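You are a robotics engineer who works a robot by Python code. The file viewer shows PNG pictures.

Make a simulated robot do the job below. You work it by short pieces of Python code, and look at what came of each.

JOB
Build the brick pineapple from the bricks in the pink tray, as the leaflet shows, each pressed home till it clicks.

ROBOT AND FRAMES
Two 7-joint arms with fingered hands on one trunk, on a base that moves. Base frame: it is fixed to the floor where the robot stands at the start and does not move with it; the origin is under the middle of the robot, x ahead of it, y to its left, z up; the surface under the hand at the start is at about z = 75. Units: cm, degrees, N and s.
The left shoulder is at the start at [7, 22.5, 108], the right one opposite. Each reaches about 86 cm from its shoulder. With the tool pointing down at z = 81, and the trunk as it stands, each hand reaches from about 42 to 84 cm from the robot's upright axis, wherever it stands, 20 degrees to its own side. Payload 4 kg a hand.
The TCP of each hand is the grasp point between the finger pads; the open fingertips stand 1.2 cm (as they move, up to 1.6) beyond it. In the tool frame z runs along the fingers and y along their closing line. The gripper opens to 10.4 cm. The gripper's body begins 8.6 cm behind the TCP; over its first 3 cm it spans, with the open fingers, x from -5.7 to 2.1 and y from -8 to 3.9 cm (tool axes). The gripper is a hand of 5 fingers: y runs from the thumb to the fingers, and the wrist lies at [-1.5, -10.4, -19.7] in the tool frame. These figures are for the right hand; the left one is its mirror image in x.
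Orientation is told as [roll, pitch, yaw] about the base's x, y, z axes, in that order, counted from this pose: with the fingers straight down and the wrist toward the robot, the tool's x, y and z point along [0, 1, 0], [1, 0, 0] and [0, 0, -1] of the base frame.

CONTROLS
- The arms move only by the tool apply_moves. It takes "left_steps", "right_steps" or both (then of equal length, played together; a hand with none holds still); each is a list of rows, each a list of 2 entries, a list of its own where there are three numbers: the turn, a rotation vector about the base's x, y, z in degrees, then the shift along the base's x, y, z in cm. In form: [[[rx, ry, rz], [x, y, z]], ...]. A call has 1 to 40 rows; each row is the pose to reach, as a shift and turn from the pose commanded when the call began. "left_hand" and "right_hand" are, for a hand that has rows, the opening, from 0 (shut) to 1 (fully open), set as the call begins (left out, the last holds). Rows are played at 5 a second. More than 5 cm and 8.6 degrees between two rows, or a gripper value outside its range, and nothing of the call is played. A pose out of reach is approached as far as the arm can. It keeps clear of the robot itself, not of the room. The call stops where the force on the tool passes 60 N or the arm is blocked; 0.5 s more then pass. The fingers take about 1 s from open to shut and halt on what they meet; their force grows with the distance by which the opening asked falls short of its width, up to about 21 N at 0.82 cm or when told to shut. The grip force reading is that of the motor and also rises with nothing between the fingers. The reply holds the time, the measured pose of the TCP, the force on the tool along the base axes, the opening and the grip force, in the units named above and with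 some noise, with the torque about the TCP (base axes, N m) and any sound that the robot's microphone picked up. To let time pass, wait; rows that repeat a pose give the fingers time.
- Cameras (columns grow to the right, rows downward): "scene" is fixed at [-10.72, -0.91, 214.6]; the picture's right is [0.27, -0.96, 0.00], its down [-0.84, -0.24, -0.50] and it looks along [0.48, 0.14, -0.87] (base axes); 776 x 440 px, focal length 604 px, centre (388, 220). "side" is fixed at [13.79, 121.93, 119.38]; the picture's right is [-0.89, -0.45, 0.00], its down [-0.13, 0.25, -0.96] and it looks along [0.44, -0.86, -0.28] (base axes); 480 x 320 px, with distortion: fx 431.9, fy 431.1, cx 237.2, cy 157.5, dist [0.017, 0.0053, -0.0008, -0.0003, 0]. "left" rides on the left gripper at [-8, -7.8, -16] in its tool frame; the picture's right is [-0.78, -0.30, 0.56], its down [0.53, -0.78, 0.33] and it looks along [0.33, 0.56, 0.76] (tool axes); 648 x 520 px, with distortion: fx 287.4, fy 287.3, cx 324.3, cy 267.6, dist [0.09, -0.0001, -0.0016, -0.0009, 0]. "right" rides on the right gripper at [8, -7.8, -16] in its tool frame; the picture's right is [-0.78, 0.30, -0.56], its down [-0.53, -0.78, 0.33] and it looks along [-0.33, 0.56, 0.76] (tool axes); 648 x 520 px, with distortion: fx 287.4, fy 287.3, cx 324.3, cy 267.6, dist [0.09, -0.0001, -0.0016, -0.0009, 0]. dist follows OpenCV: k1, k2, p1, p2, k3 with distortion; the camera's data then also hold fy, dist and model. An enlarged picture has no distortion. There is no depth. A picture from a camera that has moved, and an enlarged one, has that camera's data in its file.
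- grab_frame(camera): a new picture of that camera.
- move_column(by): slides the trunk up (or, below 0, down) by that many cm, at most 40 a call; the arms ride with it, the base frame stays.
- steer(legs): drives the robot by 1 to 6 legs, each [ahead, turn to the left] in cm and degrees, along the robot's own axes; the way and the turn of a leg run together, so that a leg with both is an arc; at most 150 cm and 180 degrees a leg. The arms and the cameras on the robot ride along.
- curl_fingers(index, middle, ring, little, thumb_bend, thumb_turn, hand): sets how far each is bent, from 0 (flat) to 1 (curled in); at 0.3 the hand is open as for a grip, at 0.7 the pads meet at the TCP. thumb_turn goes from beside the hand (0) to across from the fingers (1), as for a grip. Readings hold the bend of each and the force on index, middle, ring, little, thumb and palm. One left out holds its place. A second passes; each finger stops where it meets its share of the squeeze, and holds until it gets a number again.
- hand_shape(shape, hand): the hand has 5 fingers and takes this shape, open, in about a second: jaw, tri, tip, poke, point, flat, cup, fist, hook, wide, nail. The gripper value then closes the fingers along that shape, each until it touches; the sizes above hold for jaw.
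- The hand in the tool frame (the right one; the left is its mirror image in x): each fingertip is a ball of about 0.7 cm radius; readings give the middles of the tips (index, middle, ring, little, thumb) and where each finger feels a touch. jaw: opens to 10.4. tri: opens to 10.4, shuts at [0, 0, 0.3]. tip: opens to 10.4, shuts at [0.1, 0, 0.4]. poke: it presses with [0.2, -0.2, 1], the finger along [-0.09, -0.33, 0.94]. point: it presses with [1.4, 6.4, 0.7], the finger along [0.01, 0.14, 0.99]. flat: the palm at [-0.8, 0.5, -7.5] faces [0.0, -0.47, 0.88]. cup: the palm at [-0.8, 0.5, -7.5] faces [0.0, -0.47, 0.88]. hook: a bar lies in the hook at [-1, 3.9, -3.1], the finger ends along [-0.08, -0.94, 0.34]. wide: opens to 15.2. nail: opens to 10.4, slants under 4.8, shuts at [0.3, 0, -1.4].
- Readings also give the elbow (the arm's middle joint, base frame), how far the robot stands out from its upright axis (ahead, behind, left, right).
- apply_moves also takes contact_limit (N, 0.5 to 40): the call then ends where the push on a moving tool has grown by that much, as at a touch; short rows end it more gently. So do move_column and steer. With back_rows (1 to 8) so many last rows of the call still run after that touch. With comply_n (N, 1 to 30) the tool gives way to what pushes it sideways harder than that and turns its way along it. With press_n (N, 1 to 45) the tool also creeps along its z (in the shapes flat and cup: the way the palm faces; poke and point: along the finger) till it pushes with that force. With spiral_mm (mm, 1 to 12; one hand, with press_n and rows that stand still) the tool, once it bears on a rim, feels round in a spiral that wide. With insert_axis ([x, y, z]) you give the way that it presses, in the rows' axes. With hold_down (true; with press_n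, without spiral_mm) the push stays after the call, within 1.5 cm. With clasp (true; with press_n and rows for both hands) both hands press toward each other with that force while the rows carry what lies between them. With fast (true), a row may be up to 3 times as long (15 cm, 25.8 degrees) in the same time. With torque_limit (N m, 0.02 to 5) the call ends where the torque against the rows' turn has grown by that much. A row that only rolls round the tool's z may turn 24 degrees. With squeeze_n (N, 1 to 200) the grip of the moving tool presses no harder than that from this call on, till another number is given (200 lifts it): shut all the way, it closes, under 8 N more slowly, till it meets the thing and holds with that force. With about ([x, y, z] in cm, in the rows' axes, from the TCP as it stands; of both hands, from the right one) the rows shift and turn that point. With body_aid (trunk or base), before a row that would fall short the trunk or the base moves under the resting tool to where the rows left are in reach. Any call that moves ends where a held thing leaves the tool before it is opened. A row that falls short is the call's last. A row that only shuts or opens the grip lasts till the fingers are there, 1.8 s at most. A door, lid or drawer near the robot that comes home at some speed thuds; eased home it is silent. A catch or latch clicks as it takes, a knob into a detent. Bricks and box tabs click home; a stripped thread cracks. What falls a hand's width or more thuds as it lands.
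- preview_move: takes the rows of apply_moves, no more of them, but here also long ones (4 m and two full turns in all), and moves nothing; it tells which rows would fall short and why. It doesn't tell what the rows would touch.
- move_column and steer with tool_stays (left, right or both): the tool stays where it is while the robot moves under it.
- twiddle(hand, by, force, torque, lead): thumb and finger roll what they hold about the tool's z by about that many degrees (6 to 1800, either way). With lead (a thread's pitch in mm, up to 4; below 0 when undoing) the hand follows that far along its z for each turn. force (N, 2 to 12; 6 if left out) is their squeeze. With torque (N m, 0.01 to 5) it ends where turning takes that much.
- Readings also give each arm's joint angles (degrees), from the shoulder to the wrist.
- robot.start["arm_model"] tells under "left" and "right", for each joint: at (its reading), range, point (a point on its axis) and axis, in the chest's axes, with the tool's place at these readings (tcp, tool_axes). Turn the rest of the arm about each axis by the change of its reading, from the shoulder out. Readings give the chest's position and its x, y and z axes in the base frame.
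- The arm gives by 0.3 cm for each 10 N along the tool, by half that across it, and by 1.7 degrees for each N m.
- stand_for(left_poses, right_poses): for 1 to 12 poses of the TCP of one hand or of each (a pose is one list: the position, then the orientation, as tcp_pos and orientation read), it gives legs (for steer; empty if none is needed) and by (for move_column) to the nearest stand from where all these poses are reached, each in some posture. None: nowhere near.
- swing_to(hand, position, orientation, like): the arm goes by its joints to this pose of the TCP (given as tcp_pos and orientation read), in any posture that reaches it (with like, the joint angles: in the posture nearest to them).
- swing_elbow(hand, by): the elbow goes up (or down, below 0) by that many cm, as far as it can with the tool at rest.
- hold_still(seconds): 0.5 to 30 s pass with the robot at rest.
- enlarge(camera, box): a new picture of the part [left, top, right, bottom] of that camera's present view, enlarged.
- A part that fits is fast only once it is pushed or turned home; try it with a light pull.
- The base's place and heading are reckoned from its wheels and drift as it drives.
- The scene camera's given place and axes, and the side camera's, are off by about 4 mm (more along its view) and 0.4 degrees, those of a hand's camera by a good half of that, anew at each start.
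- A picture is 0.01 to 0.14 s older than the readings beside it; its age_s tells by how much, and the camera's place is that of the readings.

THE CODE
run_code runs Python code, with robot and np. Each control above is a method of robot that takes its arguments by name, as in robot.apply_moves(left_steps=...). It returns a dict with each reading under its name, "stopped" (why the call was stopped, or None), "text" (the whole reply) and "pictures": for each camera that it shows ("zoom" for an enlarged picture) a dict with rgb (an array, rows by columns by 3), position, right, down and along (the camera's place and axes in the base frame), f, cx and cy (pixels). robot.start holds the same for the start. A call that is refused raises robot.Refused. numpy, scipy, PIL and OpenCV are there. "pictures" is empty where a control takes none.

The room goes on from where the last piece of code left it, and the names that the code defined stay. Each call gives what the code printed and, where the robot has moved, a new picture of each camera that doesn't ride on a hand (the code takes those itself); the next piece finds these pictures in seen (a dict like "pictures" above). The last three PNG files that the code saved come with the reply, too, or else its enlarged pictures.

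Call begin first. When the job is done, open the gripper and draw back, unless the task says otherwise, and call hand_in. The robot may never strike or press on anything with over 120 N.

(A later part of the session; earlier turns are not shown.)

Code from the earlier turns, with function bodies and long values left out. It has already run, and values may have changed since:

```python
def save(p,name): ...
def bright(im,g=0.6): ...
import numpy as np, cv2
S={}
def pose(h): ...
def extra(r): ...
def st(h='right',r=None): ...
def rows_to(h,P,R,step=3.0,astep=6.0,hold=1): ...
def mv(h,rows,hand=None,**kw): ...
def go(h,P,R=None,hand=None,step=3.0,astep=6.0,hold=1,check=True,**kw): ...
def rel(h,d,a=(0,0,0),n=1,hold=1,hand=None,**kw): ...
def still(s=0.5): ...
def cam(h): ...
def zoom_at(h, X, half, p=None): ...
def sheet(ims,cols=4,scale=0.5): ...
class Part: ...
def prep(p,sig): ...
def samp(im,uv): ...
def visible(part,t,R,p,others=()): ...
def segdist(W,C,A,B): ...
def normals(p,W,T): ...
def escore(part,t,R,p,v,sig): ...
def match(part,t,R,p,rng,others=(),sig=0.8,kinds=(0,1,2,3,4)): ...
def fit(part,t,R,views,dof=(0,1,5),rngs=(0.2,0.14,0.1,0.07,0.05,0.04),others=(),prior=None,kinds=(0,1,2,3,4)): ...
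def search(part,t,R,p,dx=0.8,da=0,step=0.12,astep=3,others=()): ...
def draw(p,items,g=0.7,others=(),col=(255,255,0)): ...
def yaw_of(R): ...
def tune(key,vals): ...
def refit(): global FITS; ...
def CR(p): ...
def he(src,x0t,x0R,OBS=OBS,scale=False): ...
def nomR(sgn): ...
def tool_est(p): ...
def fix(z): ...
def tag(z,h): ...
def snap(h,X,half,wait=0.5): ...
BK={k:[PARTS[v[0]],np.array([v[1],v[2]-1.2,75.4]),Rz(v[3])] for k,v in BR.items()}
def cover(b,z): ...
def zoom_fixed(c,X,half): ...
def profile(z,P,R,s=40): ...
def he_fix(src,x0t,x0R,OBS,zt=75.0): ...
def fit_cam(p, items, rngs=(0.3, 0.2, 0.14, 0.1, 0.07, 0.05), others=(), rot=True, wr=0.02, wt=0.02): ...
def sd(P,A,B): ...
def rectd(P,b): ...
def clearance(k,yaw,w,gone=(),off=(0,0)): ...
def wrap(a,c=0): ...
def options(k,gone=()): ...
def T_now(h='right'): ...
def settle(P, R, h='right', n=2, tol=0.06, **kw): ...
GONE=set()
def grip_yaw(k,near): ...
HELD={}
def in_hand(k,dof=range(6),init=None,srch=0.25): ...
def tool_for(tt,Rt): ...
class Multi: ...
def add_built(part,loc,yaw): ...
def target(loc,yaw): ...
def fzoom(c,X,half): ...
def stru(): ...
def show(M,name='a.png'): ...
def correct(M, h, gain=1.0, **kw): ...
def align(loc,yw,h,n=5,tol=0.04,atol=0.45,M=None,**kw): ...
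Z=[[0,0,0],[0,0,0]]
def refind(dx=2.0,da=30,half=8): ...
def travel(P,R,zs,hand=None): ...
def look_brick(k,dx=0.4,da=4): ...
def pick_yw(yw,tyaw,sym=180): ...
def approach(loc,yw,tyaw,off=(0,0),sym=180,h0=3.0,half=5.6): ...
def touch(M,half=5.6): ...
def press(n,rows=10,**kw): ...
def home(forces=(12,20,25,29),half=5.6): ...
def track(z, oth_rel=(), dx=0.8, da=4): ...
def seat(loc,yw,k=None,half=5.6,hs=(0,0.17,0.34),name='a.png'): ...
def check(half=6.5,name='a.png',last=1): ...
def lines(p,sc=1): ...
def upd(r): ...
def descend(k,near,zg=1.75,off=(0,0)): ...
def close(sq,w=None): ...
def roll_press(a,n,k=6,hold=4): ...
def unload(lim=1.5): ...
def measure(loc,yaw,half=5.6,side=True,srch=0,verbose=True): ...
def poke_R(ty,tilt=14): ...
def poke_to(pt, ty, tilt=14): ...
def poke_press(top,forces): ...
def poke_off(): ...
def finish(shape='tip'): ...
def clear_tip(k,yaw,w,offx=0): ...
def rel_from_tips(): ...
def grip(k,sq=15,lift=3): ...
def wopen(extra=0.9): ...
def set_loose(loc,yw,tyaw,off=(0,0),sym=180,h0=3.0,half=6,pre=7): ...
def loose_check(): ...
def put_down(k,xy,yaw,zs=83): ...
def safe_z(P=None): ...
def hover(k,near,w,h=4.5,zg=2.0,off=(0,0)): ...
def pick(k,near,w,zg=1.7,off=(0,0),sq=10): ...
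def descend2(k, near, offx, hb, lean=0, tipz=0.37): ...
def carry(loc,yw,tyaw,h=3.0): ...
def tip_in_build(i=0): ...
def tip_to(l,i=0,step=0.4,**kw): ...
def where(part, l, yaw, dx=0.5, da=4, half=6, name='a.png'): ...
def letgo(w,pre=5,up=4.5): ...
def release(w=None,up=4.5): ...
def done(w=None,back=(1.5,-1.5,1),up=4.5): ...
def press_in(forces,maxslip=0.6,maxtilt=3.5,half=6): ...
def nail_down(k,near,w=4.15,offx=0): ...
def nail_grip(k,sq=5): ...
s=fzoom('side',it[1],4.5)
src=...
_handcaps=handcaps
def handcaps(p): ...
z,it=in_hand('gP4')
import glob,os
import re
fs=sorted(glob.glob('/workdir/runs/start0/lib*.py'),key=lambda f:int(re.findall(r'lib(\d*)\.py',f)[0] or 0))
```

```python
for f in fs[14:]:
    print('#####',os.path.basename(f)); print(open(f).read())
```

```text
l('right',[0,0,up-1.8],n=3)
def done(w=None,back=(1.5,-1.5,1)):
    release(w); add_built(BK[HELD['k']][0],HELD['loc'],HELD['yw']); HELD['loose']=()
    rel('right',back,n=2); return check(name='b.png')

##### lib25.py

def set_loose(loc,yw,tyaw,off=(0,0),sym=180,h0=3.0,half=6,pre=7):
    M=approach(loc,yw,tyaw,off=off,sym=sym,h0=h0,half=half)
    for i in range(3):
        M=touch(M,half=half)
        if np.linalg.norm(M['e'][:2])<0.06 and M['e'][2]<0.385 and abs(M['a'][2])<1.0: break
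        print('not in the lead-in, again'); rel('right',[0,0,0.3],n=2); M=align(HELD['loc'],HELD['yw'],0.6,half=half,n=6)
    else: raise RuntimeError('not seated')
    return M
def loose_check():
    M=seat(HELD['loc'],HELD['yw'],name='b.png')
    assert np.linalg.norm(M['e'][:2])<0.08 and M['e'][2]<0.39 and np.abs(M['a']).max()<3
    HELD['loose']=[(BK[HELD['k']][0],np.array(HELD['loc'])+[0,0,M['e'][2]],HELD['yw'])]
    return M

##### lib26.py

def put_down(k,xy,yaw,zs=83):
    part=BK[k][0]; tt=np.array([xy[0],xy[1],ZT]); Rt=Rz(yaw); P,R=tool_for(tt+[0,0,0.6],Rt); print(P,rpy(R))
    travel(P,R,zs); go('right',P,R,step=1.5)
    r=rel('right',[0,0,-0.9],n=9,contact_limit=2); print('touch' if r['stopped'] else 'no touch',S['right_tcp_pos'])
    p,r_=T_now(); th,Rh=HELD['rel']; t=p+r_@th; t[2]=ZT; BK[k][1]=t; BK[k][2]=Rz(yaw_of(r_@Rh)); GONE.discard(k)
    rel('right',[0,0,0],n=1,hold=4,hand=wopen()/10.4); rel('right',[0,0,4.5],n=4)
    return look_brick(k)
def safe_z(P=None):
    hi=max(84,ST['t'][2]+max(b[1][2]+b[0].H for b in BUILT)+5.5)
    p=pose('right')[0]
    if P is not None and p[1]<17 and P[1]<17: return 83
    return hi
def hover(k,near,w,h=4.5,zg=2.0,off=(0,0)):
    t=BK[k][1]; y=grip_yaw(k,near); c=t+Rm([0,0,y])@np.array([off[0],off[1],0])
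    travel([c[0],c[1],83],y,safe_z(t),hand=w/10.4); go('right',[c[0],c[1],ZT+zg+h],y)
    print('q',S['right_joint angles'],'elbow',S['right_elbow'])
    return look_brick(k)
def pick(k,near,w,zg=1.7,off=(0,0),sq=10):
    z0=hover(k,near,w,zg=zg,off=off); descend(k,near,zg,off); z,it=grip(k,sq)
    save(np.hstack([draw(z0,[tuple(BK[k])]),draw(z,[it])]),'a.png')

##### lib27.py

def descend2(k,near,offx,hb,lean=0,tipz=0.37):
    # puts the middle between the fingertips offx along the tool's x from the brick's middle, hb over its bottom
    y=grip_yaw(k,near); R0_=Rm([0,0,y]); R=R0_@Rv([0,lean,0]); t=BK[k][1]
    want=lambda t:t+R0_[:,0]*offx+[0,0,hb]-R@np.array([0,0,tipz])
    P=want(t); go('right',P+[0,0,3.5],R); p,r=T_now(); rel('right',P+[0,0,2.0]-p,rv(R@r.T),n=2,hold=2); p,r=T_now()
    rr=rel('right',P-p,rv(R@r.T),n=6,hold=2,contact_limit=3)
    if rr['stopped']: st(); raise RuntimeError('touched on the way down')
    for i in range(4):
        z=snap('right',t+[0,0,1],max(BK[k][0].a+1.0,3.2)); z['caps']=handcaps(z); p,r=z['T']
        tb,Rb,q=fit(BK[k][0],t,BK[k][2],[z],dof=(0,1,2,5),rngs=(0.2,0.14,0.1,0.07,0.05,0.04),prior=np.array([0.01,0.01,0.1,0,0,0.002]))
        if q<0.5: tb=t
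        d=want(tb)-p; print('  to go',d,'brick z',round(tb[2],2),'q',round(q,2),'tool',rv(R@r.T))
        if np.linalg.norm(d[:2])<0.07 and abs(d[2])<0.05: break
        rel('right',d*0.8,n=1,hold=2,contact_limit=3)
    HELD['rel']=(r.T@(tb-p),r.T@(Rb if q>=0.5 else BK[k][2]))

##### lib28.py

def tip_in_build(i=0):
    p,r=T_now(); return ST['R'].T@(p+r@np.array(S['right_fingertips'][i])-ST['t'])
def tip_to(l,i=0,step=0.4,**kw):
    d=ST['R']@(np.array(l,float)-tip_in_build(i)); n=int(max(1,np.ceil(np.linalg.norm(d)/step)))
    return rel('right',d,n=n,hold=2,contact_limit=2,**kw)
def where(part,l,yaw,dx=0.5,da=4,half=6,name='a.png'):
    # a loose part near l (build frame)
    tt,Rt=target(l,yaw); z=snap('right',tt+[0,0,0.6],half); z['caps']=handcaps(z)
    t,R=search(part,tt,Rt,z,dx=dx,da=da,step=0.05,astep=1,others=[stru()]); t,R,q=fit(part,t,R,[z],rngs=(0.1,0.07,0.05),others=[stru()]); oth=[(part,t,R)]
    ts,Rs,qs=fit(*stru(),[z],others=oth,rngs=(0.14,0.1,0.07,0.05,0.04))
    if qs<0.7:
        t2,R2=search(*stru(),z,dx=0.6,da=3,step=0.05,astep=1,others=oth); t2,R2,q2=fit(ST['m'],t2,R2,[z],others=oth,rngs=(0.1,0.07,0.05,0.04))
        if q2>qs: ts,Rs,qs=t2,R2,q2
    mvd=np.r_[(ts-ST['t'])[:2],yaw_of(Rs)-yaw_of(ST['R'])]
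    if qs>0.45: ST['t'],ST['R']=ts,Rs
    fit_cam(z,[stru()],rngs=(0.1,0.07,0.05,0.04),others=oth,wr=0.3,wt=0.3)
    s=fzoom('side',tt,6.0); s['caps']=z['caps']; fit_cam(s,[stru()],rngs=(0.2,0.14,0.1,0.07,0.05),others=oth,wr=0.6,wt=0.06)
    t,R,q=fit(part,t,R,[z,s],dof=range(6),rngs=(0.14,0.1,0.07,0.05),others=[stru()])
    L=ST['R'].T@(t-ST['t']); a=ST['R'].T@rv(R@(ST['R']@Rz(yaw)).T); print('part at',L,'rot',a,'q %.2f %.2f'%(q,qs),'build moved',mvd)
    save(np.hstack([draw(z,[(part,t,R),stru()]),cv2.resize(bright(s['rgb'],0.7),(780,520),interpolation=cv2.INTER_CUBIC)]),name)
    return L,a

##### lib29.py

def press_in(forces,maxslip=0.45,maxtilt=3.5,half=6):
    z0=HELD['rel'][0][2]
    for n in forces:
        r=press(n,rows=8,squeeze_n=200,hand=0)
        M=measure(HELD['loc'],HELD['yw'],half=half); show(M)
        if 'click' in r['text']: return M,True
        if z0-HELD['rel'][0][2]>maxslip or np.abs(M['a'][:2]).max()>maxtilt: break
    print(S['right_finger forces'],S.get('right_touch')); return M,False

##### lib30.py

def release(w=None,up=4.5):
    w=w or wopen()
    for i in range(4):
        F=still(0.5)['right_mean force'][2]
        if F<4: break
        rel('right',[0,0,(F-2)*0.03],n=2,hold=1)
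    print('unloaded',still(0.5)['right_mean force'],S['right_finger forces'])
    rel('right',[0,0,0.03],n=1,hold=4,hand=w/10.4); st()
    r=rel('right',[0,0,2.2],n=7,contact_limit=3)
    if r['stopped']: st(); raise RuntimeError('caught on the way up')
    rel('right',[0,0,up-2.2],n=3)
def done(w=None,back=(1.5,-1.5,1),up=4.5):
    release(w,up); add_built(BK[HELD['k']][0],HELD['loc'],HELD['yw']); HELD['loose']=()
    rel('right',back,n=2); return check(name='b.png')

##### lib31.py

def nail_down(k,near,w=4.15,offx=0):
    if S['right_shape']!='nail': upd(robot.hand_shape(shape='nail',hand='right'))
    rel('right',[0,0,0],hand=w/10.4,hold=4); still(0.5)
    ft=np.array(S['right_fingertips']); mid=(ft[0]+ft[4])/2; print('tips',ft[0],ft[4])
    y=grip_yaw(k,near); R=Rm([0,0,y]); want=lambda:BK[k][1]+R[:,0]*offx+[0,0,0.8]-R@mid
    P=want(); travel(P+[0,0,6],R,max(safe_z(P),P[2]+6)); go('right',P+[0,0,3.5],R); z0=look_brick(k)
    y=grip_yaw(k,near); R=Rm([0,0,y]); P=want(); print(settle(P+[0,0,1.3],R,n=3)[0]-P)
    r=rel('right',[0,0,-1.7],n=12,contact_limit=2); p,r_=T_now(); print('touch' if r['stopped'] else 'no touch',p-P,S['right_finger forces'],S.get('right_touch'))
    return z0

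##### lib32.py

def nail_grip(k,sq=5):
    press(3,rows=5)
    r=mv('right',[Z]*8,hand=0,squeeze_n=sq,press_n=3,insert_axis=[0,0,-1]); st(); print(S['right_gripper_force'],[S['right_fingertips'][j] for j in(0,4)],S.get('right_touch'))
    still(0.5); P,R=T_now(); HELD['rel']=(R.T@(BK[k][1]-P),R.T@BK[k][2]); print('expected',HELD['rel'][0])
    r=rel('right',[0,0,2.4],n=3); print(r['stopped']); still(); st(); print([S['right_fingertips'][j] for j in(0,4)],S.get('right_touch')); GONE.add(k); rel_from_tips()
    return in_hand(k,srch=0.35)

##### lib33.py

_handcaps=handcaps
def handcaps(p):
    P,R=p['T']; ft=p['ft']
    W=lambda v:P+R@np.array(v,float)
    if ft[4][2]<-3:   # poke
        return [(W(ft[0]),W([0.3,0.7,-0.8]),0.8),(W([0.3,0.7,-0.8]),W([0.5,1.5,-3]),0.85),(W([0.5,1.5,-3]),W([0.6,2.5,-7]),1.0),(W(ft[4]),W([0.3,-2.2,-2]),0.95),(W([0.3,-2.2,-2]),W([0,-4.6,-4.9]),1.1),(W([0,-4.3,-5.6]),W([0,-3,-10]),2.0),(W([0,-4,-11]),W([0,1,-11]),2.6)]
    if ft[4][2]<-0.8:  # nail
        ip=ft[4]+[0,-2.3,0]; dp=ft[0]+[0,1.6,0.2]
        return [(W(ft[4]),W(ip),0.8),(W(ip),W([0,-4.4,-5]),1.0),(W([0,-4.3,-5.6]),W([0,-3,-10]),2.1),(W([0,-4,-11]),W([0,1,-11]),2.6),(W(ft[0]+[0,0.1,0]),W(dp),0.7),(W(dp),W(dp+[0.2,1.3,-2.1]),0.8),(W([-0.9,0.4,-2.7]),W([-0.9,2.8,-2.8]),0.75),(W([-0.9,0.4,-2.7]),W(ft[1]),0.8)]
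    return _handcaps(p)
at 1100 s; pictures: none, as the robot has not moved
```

```python
for f in fs[:4]:
    print('#####',os.path.basename(f)); print(open(f).read())
```

```text
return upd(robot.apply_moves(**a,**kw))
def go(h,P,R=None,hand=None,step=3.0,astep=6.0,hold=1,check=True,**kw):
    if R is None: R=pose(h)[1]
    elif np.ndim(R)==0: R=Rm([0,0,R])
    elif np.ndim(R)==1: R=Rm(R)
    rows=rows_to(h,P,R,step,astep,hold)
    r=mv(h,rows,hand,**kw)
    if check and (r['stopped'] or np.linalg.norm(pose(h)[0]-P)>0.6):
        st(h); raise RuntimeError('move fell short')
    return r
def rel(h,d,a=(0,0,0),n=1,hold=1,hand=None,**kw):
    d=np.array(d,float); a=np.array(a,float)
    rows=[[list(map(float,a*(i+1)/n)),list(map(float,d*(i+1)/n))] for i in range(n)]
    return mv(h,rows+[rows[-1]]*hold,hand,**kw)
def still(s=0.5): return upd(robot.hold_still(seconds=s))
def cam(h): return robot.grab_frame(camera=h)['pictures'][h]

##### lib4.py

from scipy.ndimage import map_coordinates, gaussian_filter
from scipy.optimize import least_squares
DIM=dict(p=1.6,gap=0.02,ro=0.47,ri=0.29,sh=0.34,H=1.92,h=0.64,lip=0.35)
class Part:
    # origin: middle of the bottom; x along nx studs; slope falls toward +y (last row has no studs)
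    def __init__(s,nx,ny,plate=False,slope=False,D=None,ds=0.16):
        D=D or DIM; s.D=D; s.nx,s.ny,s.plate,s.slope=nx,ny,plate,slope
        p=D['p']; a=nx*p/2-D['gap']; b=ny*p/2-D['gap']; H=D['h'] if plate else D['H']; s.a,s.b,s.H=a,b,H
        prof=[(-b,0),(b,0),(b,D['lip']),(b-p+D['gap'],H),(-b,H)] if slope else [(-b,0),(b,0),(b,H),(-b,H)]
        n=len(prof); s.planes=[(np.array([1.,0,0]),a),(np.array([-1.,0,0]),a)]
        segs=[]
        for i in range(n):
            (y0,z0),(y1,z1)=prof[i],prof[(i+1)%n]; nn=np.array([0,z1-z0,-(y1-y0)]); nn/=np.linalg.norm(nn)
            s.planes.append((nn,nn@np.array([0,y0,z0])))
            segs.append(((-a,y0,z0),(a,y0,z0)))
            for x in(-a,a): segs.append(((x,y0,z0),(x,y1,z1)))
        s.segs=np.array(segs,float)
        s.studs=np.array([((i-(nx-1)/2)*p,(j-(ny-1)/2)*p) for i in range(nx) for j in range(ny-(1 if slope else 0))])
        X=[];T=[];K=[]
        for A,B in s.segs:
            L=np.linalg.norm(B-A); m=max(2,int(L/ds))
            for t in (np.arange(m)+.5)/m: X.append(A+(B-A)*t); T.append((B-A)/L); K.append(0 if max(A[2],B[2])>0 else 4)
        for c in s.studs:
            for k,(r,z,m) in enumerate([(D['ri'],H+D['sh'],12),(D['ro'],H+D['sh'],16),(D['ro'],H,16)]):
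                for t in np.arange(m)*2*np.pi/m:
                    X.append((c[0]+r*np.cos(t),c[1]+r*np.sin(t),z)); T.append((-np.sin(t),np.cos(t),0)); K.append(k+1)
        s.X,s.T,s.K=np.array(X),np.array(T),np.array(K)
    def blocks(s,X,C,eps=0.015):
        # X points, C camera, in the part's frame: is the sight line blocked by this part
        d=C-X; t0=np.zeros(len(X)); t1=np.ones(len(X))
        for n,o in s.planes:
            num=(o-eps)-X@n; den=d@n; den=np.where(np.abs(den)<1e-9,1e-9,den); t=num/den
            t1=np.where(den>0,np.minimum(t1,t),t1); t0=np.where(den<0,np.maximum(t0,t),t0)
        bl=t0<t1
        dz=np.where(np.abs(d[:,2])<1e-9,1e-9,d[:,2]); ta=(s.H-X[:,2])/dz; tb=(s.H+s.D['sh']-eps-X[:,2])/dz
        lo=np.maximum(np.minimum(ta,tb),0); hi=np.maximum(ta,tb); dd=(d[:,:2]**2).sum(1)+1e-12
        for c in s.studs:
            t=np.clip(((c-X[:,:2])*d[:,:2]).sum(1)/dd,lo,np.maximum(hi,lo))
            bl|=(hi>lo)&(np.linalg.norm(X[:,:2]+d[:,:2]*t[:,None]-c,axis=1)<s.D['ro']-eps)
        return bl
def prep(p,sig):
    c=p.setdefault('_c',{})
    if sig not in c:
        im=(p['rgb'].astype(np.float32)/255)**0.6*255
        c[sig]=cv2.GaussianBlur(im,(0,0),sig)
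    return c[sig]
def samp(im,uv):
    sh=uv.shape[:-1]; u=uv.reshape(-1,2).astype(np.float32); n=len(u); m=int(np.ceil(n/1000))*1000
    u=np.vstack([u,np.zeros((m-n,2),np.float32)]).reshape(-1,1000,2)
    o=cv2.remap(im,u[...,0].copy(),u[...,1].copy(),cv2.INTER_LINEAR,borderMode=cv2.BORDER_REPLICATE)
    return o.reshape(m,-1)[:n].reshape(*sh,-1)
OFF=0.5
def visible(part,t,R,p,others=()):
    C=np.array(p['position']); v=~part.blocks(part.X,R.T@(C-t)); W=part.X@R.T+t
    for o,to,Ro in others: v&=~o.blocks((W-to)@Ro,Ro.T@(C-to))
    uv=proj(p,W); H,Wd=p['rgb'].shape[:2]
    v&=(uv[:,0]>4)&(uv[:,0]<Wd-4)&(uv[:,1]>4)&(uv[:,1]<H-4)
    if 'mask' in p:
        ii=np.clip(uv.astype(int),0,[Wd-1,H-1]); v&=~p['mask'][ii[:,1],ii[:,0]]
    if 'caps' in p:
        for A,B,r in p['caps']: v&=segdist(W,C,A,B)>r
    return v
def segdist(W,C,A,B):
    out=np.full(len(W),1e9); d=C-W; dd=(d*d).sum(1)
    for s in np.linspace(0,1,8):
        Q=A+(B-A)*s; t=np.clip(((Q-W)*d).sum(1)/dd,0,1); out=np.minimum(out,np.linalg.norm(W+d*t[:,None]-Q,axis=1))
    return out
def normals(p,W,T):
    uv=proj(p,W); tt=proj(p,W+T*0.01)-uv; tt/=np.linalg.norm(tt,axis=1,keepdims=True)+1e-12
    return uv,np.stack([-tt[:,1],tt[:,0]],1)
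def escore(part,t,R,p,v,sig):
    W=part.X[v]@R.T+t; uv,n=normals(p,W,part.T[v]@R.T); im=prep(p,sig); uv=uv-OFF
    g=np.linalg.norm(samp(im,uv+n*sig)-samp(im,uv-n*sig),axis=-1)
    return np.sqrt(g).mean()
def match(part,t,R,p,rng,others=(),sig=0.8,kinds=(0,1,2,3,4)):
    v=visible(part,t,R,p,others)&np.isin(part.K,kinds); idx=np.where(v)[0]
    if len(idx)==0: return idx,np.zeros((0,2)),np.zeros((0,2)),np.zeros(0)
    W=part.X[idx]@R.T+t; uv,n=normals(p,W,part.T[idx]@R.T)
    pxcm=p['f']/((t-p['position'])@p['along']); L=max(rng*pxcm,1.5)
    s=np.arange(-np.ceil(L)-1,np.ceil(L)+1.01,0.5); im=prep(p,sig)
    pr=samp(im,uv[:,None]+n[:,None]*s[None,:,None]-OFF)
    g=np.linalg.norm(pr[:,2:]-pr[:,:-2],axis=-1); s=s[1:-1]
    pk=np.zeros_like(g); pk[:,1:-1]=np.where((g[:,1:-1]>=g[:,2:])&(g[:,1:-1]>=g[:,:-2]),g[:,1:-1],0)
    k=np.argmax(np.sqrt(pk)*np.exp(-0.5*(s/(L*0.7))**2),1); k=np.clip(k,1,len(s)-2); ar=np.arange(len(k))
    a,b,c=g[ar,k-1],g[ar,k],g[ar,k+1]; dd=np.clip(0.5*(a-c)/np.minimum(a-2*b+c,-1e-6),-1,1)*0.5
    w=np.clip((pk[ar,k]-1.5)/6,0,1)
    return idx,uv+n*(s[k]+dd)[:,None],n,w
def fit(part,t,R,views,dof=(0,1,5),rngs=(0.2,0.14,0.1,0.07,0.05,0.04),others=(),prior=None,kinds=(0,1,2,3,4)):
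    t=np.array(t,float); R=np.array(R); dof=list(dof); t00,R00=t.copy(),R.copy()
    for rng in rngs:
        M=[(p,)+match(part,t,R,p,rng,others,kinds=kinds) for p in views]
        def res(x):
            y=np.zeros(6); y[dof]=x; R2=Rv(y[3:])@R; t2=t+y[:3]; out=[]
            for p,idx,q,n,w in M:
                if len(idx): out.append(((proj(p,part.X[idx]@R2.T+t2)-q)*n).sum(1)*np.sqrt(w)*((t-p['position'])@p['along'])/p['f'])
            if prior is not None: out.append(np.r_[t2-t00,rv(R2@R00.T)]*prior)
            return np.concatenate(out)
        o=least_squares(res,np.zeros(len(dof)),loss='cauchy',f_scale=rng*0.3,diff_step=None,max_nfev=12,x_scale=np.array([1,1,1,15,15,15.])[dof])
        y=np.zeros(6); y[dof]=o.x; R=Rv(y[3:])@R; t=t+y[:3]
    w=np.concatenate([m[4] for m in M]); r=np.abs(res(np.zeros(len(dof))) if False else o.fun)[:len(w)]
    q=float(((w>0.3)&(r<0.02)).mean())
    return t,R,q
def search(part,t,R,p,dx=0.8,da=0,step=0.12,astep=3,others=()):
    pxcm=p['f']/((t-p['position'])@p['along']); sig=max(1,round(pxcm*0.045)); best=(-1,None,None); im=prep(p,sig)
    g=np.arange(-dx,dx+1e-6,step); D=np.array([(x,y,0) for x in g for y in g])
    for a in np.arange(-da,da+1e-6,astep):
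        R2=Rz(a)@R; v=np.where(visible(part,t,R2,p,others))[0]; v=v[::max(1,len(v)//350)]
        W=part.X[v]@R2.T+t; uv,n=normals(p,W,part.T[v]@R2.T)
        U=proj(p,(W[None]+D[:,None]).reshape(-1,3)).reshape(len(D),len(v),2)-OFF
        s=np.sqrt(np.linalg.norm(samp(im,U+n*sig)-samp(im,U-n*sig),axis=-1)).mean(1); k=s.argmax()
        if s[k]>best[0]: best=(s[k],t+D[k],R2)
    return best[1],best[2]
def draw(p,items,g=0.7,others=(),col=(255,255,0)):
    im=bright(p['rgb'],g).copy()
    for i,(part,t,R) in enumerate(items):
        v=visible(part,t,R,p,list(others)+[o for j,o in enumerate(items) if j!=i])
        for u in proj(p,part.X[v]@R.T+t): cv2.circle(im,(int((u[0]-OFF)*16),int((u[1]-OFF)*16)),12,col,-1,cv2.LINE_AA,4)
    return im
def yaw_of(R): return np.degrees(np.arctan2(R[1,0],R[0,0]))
at 1100 s; pictures: none, as the robot has not moved
```

```python
for f in fs[4:9]:
    print('#####',os.path.basename(f)); print(open(f).read()[:1700])
```

```text
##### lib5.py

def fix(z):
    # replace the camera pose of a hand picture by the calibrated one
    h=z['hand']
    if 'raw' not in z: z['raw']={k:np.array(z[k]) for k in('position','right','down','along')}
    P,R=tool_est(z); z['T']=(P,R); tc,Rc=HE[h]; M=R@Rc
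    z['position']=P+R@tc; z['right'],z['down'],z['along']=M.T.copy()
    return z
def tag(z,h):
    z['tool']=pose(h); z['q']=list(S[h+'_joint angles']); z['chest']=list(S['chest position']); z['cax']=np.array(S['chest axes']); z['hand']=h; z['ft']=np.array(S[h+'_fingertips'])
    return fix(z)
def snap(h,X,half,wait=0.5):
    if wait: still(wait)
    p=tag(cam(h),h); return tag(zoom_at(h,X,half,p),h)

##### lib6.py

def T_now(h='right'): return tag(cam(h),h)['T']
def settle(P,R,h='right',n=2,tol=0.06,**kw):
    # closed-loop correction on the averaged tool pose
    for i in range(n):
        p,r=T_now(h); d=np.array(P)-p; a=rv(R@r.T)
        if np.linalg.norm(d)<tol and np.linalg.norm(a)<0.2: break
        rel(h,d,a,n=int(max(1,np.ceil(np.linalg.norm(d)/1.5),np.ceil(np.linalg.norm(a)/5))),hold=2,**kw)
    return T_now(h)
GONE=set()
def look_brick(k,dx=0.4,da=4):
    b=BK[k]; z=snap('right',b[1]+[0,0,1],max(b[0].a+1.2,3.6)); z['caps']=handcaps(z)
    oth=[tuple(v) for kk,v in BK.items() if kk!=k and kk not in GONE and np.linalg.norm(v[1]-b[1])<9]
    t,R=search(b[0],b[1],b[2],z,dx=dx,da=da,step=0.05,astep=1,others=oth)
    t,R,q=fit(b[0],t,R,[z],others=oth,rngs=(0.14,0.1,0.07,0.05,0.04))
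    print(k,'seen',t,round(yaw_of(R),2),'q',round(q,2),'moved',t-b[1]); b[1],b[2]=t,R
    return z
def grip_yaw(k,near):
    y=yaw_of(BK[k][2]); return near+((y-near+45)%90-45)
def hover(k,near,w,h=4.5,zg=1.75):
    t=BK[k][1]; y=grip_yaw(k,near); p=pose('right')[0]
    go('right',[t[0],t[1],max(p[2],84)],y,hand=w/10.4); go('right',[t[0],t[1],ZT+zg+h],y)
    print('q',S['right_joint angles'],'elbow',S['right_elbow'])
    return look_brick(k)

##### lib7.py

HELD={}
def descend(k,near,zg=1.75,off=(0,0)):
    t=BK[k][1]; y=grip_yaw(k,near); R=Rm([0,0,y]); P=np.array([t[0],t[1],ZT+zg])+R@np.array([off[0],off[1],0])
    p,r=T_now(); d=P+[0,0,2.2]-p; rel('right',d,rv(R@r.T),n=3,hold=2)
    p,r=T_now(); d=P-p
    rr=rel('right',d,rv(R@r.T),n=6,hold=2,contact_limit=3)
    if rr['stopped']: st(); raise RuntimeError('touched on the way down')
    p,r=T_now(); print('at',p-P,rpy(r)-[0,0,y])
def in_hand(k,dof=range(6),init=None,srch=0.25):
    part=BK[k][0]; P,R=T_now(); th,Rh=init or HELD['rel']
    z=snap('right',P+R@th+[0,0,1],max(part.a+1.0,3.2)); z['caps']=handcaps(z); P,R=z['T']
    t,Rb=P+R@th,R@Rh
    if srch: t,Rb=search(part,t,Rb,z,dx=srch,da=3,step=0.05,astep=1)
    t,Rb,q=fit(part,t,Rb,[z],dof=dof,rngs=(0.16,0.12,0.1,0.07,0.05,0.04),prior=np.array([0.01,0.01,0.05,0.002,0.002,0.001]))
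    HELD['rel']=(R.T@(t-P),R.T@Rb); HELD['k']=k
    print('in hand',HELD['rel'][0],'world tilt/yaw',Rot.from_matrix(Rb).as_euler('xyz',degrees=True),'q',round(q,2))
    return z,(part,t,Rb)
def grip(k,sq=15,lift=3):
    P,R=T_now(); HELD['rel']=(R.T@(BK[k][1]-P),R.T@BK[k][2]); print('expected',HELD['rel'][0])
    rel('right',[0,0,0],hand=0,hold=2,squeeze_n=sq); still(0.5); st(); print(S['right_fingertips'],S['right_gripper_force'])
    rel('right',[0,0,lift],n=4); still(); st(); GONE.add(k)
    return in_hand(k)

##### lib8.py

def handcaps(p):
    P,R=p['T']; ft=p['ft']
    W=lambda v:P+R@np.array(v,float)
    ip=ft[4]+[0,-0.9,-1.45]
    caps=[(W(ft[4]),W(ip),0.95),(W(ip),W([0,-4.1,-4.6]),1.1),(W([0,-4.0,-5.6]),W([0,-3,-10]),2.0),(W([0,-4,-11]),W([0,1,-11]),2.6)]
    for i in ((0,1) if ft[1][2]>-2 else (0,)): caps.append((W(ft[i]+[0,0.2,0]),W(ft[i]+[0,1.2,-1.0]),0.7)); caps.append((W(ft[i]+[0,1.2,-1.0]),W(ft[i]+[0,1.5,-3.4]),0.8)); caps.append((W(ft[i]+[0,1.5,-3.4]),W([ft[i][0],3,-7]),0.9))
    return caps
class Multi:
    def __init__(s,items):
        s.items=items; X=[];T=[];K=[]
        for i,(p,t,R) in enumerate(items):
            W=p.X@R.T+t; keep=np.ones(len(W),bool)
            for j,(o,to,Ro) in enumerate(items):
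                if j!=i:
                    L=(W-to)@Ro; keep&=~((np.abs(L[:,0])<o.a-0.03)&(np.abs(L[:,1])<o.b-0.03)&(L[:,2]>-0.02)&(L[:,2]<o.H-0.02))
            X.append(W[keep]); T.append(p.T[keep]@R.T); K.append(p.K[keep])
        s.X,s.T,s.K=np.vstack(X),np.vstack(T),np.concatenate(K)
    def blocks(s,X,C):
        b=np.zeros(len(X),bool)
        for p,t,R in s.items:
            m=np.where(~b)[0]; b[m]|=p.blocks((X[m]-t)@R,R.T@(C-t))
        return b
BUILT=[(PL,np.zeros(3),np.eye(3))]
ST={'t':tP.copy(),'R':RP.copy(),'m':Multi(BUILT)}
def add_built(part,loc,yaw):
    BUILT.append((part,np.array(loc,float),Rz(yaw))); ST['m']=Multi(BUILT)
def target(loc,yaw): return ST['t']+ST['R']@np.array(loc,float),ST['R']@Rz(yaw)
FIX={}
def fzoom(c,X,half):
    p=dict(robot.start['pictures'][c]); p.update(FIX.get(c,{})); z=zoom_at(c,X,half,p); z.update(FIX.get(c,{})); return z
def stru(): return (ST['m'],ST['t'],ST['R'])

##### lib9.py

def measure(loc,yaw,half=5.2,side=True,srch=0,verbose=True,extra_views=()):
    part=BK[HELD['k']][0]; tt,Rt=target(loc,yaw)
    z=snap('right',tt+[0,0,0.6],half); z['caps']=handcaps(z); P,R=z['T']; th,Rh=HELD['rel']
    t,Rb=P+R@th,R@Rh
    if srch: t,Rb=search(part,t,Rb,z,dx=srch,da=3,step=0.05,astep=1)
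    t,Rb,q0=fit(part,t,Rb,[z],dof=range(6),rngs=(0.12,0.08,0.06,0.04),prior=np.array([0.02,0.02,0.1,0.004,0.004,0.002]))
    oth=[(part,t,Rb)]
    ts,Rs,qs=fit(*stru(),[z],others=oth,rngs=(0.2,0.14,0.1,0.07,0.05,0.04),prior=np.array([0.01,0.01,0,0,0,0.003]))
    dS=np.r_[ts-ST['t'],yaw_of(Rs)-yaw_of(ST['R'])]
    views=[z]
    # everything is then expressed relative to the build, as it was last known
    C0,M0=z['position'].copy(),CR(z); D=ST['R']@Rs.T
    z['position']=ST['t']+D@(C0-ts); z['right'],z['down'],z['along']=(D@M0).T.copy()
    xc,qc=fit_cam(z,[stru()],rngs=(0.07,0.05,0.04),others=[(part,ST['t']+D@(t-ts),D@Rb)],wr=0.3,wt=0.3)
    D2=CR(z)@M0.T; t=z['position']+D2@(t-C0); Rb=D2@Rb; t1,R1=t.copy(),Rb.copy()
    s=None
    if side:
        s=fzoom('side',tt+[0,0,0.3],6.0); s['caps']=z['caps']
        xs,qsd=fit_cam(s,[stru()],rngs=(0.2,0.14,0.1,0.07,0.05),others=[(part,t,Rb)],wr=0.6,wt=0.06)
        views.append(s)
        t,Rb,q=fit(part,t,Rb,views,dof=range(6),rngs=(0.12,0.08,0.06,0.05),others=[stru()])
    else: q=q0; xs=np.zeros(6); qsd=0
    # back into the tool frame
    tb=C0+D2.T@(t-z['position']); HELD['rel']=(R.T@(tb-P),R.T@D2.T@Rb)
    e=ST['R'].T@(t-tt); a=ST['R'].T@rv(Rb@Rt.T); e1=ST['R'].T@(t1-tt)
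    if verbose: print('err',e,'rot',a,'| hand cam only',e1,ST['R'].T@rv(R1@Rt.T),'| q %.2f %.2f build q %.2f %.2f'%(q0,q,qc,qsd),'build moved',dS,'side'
at 1100 s; pictures: none, as the robot has not moved
```

```python
for f in fs[14:23]:
    print('#####',os.path.basename(f)); print(open(f).read()[:1600])
```

```text
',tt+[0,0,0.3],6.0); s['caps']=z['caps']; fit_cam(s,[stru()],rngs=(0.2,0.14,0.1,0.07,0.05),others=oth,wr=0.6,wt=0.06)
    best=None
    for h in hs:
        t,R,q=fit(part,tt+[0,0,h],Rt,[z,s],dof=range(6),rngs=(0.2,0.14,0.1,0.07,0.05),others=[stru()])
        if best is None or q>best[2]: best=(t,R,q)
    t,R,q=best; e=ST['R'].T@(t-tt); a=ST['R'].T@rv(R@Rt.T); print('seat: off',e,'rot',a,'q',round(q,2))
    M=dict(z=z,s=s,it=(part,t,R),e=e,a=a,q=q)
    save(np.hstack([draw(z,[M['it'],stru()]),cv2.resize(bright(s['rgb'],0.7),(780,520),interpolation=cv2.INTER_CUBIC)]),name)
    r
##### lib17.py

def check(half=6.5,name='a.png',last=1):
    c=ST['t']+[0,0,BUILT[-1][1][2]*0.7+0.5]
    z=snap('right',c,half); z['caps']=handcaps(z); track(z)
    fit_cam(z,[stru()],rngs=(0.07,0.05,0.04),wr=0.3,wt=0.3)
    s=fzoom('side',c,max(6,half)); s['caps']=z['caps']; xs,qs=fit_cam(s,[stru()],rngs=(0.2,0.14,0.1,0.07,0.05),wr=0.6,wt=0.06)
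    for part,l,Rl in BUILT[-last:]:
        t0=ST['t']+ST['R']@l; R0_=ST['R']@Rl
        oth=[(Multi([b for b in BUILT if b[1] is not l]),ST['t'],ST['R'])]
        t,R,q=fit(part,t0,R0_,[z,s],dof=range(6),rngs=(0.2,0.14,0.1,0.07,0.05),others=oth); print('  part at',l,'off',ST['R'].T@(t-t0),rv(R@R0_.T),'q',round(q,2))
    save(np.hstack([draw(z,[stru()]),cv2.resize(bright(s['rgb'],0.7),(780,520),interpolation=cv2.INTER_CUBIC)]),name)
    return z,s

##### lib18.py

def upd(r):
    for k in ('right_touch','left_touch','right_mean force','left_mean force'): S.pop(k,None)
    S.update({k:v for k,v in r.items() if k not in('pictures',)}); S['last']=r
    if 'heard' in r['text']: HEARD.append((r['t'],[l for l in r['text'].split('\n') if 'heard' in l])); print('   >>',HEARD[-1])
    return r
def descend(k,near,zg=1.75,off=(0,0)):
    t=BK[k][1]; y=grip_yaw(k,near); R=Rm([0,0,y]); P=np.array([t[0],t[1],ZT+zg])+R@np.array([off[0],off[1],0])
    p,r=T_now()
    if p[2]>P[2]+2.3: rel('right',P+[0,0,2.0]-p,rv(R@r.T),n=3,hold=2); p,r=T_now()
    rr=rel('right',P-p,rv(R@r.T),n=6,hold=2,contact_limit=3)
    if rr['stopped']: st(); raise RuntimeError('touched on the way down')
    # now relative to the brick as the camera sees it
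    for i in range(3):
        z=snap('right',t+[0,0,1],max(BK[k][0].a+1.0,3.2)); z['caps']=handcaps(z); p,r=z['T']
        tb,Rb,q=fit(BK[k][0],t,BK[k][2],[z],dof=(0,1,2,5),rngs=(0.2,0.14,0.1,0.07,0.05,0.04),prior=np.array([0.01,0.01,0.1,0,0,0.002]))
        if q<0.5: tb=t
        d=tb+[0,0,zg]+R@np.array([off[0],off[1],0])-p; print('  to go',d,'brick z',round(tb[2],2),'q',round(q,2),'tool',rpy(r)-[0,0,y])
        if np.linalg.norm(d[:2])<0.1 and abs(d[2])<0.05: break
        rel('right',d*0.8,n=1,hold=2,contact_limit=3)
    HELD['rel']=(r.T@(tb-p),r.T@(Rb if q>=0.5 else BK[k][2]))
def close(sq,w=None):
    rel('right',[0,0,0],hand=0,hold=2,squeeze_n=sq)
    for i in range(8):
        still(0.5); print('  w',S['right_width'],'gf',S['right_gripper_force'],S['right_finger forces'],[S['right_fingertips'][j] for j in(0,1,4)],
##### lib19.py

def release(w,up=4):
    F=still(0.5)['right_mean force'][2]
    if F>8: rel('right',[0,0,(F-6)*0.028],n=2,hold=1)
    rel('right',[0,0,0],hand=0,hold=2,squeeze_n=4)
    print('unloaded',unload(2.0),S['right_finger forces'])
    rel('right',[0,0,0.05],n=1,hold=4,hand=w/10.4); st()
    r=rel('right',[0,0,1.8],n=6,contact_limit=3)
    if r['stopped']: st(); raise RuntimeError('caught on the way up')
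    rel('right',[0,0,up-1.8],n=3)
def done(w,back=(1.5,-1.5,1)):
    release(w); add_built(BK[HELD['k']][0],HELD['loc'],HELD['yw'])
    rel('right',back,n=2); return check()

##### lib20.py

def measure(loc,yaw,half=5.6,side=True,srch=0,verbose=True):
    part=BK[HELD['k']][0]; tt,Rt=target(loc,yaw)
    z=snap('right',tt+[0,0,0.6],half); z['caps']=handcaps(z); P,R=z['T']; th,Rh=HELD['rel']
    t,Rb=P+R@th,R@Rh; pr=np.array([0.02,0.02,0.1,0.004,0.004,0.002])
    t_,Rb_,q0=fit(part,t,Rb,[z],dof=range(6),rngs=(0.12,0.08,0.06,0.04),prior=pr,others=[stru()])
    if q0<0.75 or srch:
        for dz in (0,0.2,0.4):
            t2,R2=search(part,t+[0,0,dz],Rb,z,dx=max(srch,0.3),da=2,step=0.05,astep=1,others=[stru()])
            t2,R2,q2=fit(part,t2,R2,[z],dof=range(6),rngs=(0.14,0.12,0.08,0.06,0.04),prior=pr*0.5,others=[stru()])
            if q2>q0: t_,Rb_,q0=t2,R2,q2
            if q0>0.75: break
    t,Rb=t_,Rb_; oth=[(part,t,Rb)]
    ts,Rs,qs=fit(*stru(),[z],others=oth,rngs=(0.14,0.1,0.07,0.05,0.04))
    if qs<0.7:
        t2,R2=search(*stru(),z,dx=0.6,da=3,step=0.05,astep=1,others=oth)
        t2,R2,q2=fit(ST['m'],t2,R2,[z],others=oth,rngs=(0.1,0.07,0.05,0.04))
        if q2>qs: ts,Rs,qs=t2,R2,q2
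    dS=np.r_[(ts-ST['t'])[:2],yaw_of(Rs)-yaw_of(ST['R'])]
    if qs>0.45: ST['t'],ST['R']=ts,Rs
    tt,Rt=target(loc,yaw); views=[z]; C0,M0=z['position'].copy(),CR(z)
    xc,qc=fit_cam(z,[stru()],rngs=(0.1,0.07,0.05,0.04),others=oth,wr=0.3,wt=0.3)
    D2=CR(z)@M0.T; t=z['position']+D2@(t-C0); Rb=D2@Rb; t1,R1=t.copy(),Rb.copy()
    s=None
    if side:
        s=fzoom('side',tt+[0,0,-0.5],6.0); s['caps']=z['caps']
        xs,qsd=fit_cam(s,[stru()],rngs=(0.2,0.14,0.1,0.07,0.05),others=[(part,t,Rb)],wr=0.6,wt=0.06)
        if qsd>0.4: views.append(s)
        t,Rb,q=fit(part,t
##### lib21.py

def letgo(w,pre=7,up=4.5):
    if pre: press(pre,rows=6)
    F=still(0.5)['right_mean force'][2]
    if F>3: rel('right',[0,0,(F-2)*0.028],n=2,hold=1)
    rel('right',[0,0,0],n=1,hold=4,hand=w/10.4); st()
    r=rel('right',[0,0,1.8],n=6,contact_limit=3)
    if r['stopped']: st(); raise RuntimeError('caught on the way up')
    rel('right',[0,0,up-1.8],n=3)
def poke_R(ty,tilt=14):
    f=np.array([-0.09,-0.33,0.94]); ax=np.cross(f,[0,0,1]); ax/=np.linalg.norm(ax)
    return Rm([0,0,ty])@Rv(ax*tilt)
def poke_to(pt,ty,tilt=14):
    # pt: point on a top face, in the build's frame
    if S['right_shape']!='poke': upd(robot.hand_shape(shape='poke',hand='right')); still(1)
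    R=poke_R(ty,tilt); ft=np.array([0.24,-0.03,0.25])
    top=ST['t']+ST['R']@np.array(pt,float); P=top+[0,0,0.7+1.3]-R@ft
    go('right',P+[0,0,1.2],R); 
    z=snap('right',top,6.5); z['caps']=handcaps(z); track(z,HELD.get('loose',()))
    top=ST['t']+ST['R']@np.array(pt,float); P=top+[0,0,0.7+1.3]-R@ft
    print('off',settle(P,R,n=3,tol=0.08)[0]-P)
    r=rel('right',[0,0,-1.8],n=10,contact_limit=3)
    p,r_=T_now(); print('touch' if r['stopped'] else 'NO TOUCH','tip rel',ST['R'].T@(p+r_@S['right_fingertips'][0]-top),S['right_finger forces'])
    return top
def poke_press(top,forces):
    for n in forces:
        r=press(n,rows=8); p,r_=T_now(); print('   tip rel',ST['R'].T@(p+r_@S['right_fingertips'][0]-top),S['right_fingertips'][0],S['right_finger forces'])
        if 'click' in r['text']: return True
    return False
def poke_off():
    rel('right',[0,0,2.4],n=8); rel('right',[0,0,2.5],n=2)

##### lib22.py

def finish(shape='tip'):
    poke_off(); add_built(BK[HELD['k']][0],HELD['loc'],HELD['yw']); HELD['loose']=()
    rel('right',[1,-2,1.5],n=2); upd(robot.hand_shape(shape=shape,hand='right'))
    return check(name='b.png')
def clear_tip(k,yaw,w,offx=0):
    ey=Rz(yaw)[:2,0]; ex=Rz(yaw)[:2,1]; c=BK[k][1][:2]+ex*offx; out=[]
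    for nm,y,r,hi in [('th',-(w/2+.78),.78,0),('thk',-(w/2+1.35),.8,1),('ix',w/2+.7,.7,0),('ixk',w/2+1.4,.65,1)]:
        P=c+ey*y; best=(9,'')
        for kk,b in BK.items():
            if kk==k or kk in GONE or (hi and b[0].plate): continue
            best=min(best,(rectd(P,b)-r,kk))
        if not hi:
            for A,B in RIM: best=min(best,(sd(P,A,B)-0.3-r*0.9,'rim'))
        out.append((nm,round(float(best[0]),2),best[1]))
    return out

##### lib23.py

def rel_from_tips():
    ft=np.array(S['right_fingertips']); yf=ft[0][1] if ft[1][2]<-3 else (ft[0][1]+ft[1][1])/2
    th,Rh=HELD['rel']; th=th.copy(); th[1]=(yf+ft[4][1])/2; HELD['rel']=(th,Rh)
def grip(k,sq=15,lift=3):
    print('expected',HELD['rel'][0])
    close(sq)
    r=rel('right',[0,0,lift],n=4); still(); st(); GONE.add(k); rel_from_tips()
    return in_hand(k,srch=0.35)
at 1100 s; pictures: none, as the robot has not moved
```

```python
M=measure(HELD['loc'],HELD['yw'],half=5.5)
if np.linalg.norm(M['e'][:2])>0.045: M=align(HELD['loc'],HELD['yw'],0.55,M=M,half=5.5)
M=touch(M,half=5.5); print(S['right_finger forces'],S.get('right_touch'),S['right_fingertips'])
```

```text
err [-0.04   0.006  0.534] rot [-0.21 -0.26  0.29] | cam1 [-0.06  0.02  0.56] | q 0.92 0.74 build q 0.62 0.60 moved [-0.   -0.   -0.02] rel [ 0.03 -0.06 -0.54]
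stopped []
err [-0.027  0.079  0.414] rot [-0.74 -0.51 -1.78] | cam1 [-0.04  0.09  0.42] | q 0.94 0.74 build q 0.61 0.56 moved [-0.    0.04  0.01] rel [ 0.09 -0.07 -0.55]
[-0.19, -0.67, 0.74]
[5.5, 0.0, 0.1, 0.0, 5.5, 0.0] [[-0.02, 1.55, -0.95], None, None, None, [0.0, -1.67, -0.89]] [[0.21, 1.92, -1.39], [-0.99, -0.22, -5.67], [-2.54, -0.59, -6.42], [-3.66, -0.59, -6.9], [0.27, -2.2, -1.51]]
at 1103 s; pictures: scene, side, a.png
```

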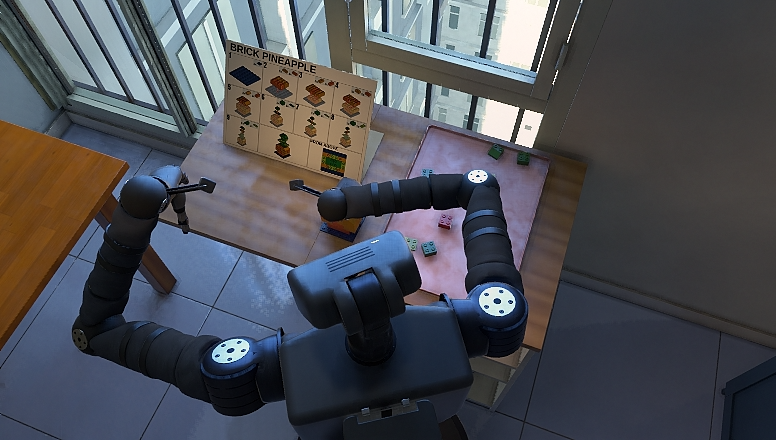

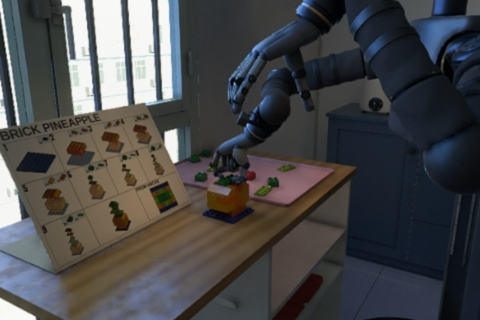

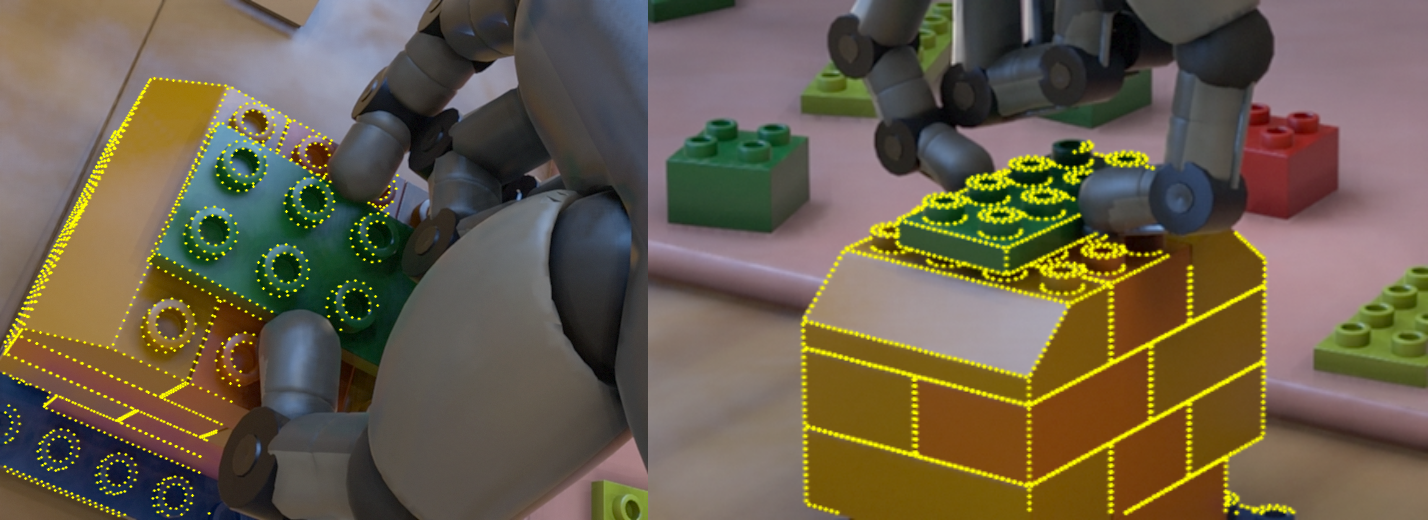

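```python
rel('right',[0,0,0.12],n=1,hold=2)
M=align(HELD['loc'],HELD['yw'],0.5,half=5.5,n=6,tol=0.035,atol=0.35)
for i in range(3):
    r=correct(M,max(0.3,M['e'][2]-0.07),gain=0.5,contact_limit=1.5)
    M=measure(HELD['loc'],HELD['yw'],half=5.5); print(r['stopped'],S['right_mean force'],S['right_finger forces'])
    if r['stopped'] or M['e'][2]<0.37 or S['right_mean force'][2]>1.2: break
show(M)
```

```text
err [-0.003 -0.001  0.404] rot [-0.58 -3.14 -0.12] | cam1 [-0.01  0.01  0.41] | q 0.93 0.71 build q 0.59 0.59 moved [-0.12 -0.03  0.05] rel [ 0.02 -0.08 -0.47]
err [ 0.008 -0.009  0.504] rot [-3.17 -0.17  0.06] | cam1 [ 0.01 -0.    0.48] | q 0.91 0.70 build q 0.58 0.59 moved [ 0.09  0.07 -0.07] rel [-0.   -0.09 -0.46]
err [ 0.023 -0.026  0.431] rot [-0.85  2.76  0.59] | cam1 [ 0.04 -0.03  0.37] | q 0.91 0.72 build q 0.72 0.56 moved [-0.12 -0.04  0.99] rel [-0.02 -0.09 -0.46]
err [ 0.003 -0.003  0.554] rot [-4.3   0.16 -0.05] | cam1 [0.01 0.   0.53] | q 0.93 0.74 build q 0.71 0.58 moved [ 0.1  -0.05  0.3 ] rel [-0.05 -0.09 -0.42]
err [-0.035  0.     0.45 ] rot [-0.56 -0.34  0.04] | cam1 [-0.04  0.01  0.44] | q 0.94 0.71 build q 0.73 0.53 moved [-0.06 -0.01  0.11] rel [-0.07 -0.08 -0.39]
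err [-0.003 -0.     0.371] rot [-0.07 -0.33 -0.14] | cam1 [-0.01  0.01  0.37] | q 0.95 0.73 build q 0.74 0.60 moved [ 0.06 -0.01 -0.36] rel [-0.05 -0.07 -0.37]
stopped in row 3 (right hand): the force on the tool changed by as much as was asked; the commanded pose now lies on the row's line, as far along as the tool got [-0.52, -0.22, 0.6] [5.2, 0.0, 0.1, 0.1, 5.5, 0.0]
at 1112 s; pictures: scene, side, a.png
```

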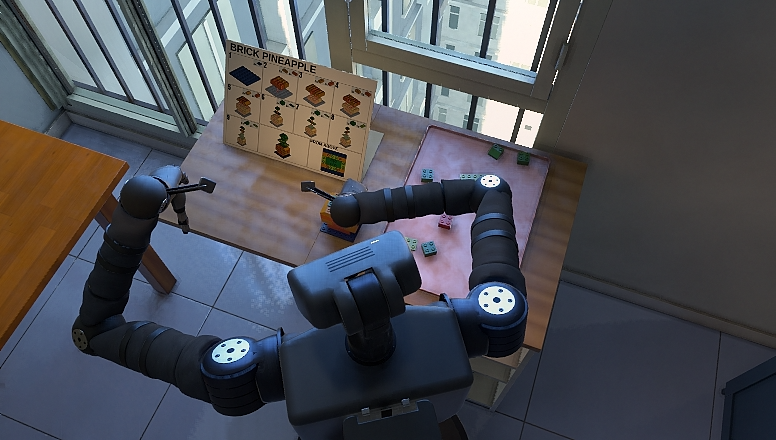

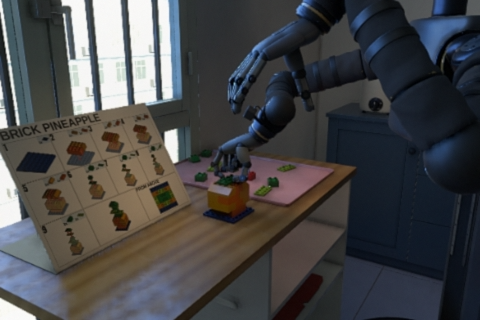

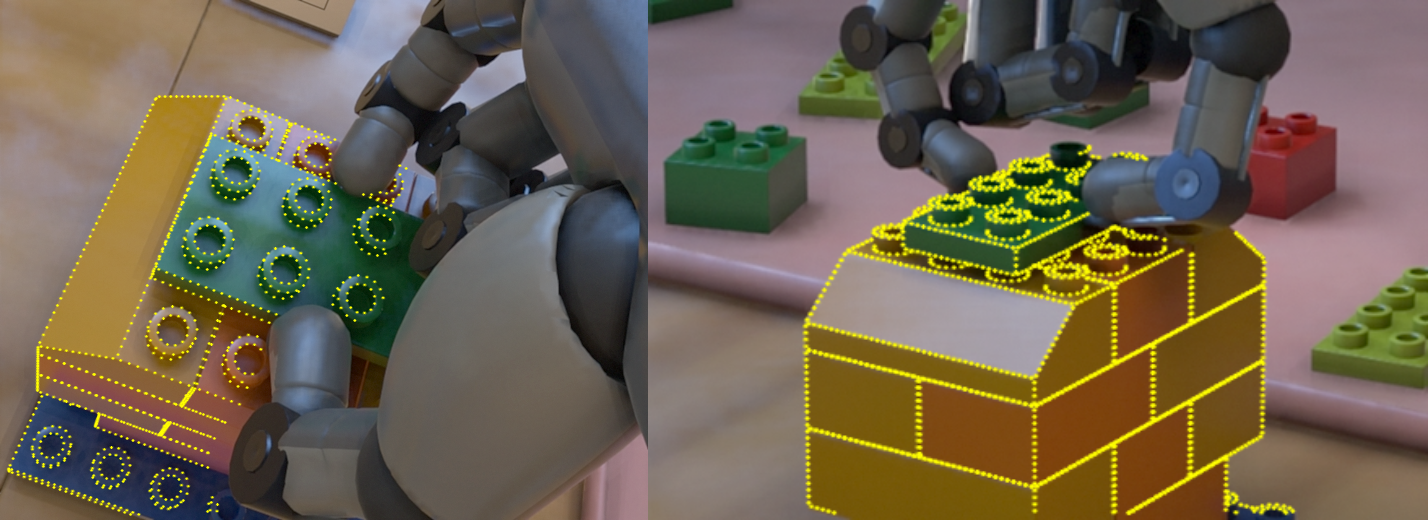

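```python
print(S['right_width'],S['right_fingertips'])
r=rel('right',[0,0,0.03],n=1,hold=5,hand=4.0/10.4); st(); print(S['right_fingertips'],S['right_finger forces'])
r=rel('right',[0,0,1.8],n=6,contact_limit=3)
if r['stopped']: st(); raise RuntimeError('caught')
rel('right',[0,0,2.7],n=3)
M=seat(HELD['loc'],HELD['yw'],name='b.png')
```

```text
2.53 [[0.27, 1.96, -1.32], [-0.99, -0.22, -5.67], [-2.54, -0.59, -6.42], [-3.66, -0.59, -6.9], [0.23, -2.16, -1.52]]
r pos [62.81, 30.84, 83.31] ori [18.3, 0.9, -8.9] F [0.8, 0.0, 0.5] w 4.01 ff [0.1, 0.0, 0.1, 0.0, 0.1, 0.1] stop: None ["right joints allow a turn about the tool's z of: [70.0, -360.0]"]
[[0.07, 2.73, -1.32], [-0.97, -0.48, -4.79], [-2.5, -0.73, -5.61], [-3.69, -0.74, -6.2], [0.13, -2.73, -1.48]] [0.1, 0.0, 0.1, 0.0, 0.1, 0.1]
build [62.637 30.752 75.   ] -6.97 moved [-0.024  0.001  0.   ] -0.02 q 0.62
seat: off [-0.002 -0.001  0.37 ] rot [-0.038 -0.349 -0.099] q 0.73
at 1117 s; pictures: scene, side, b.png
```

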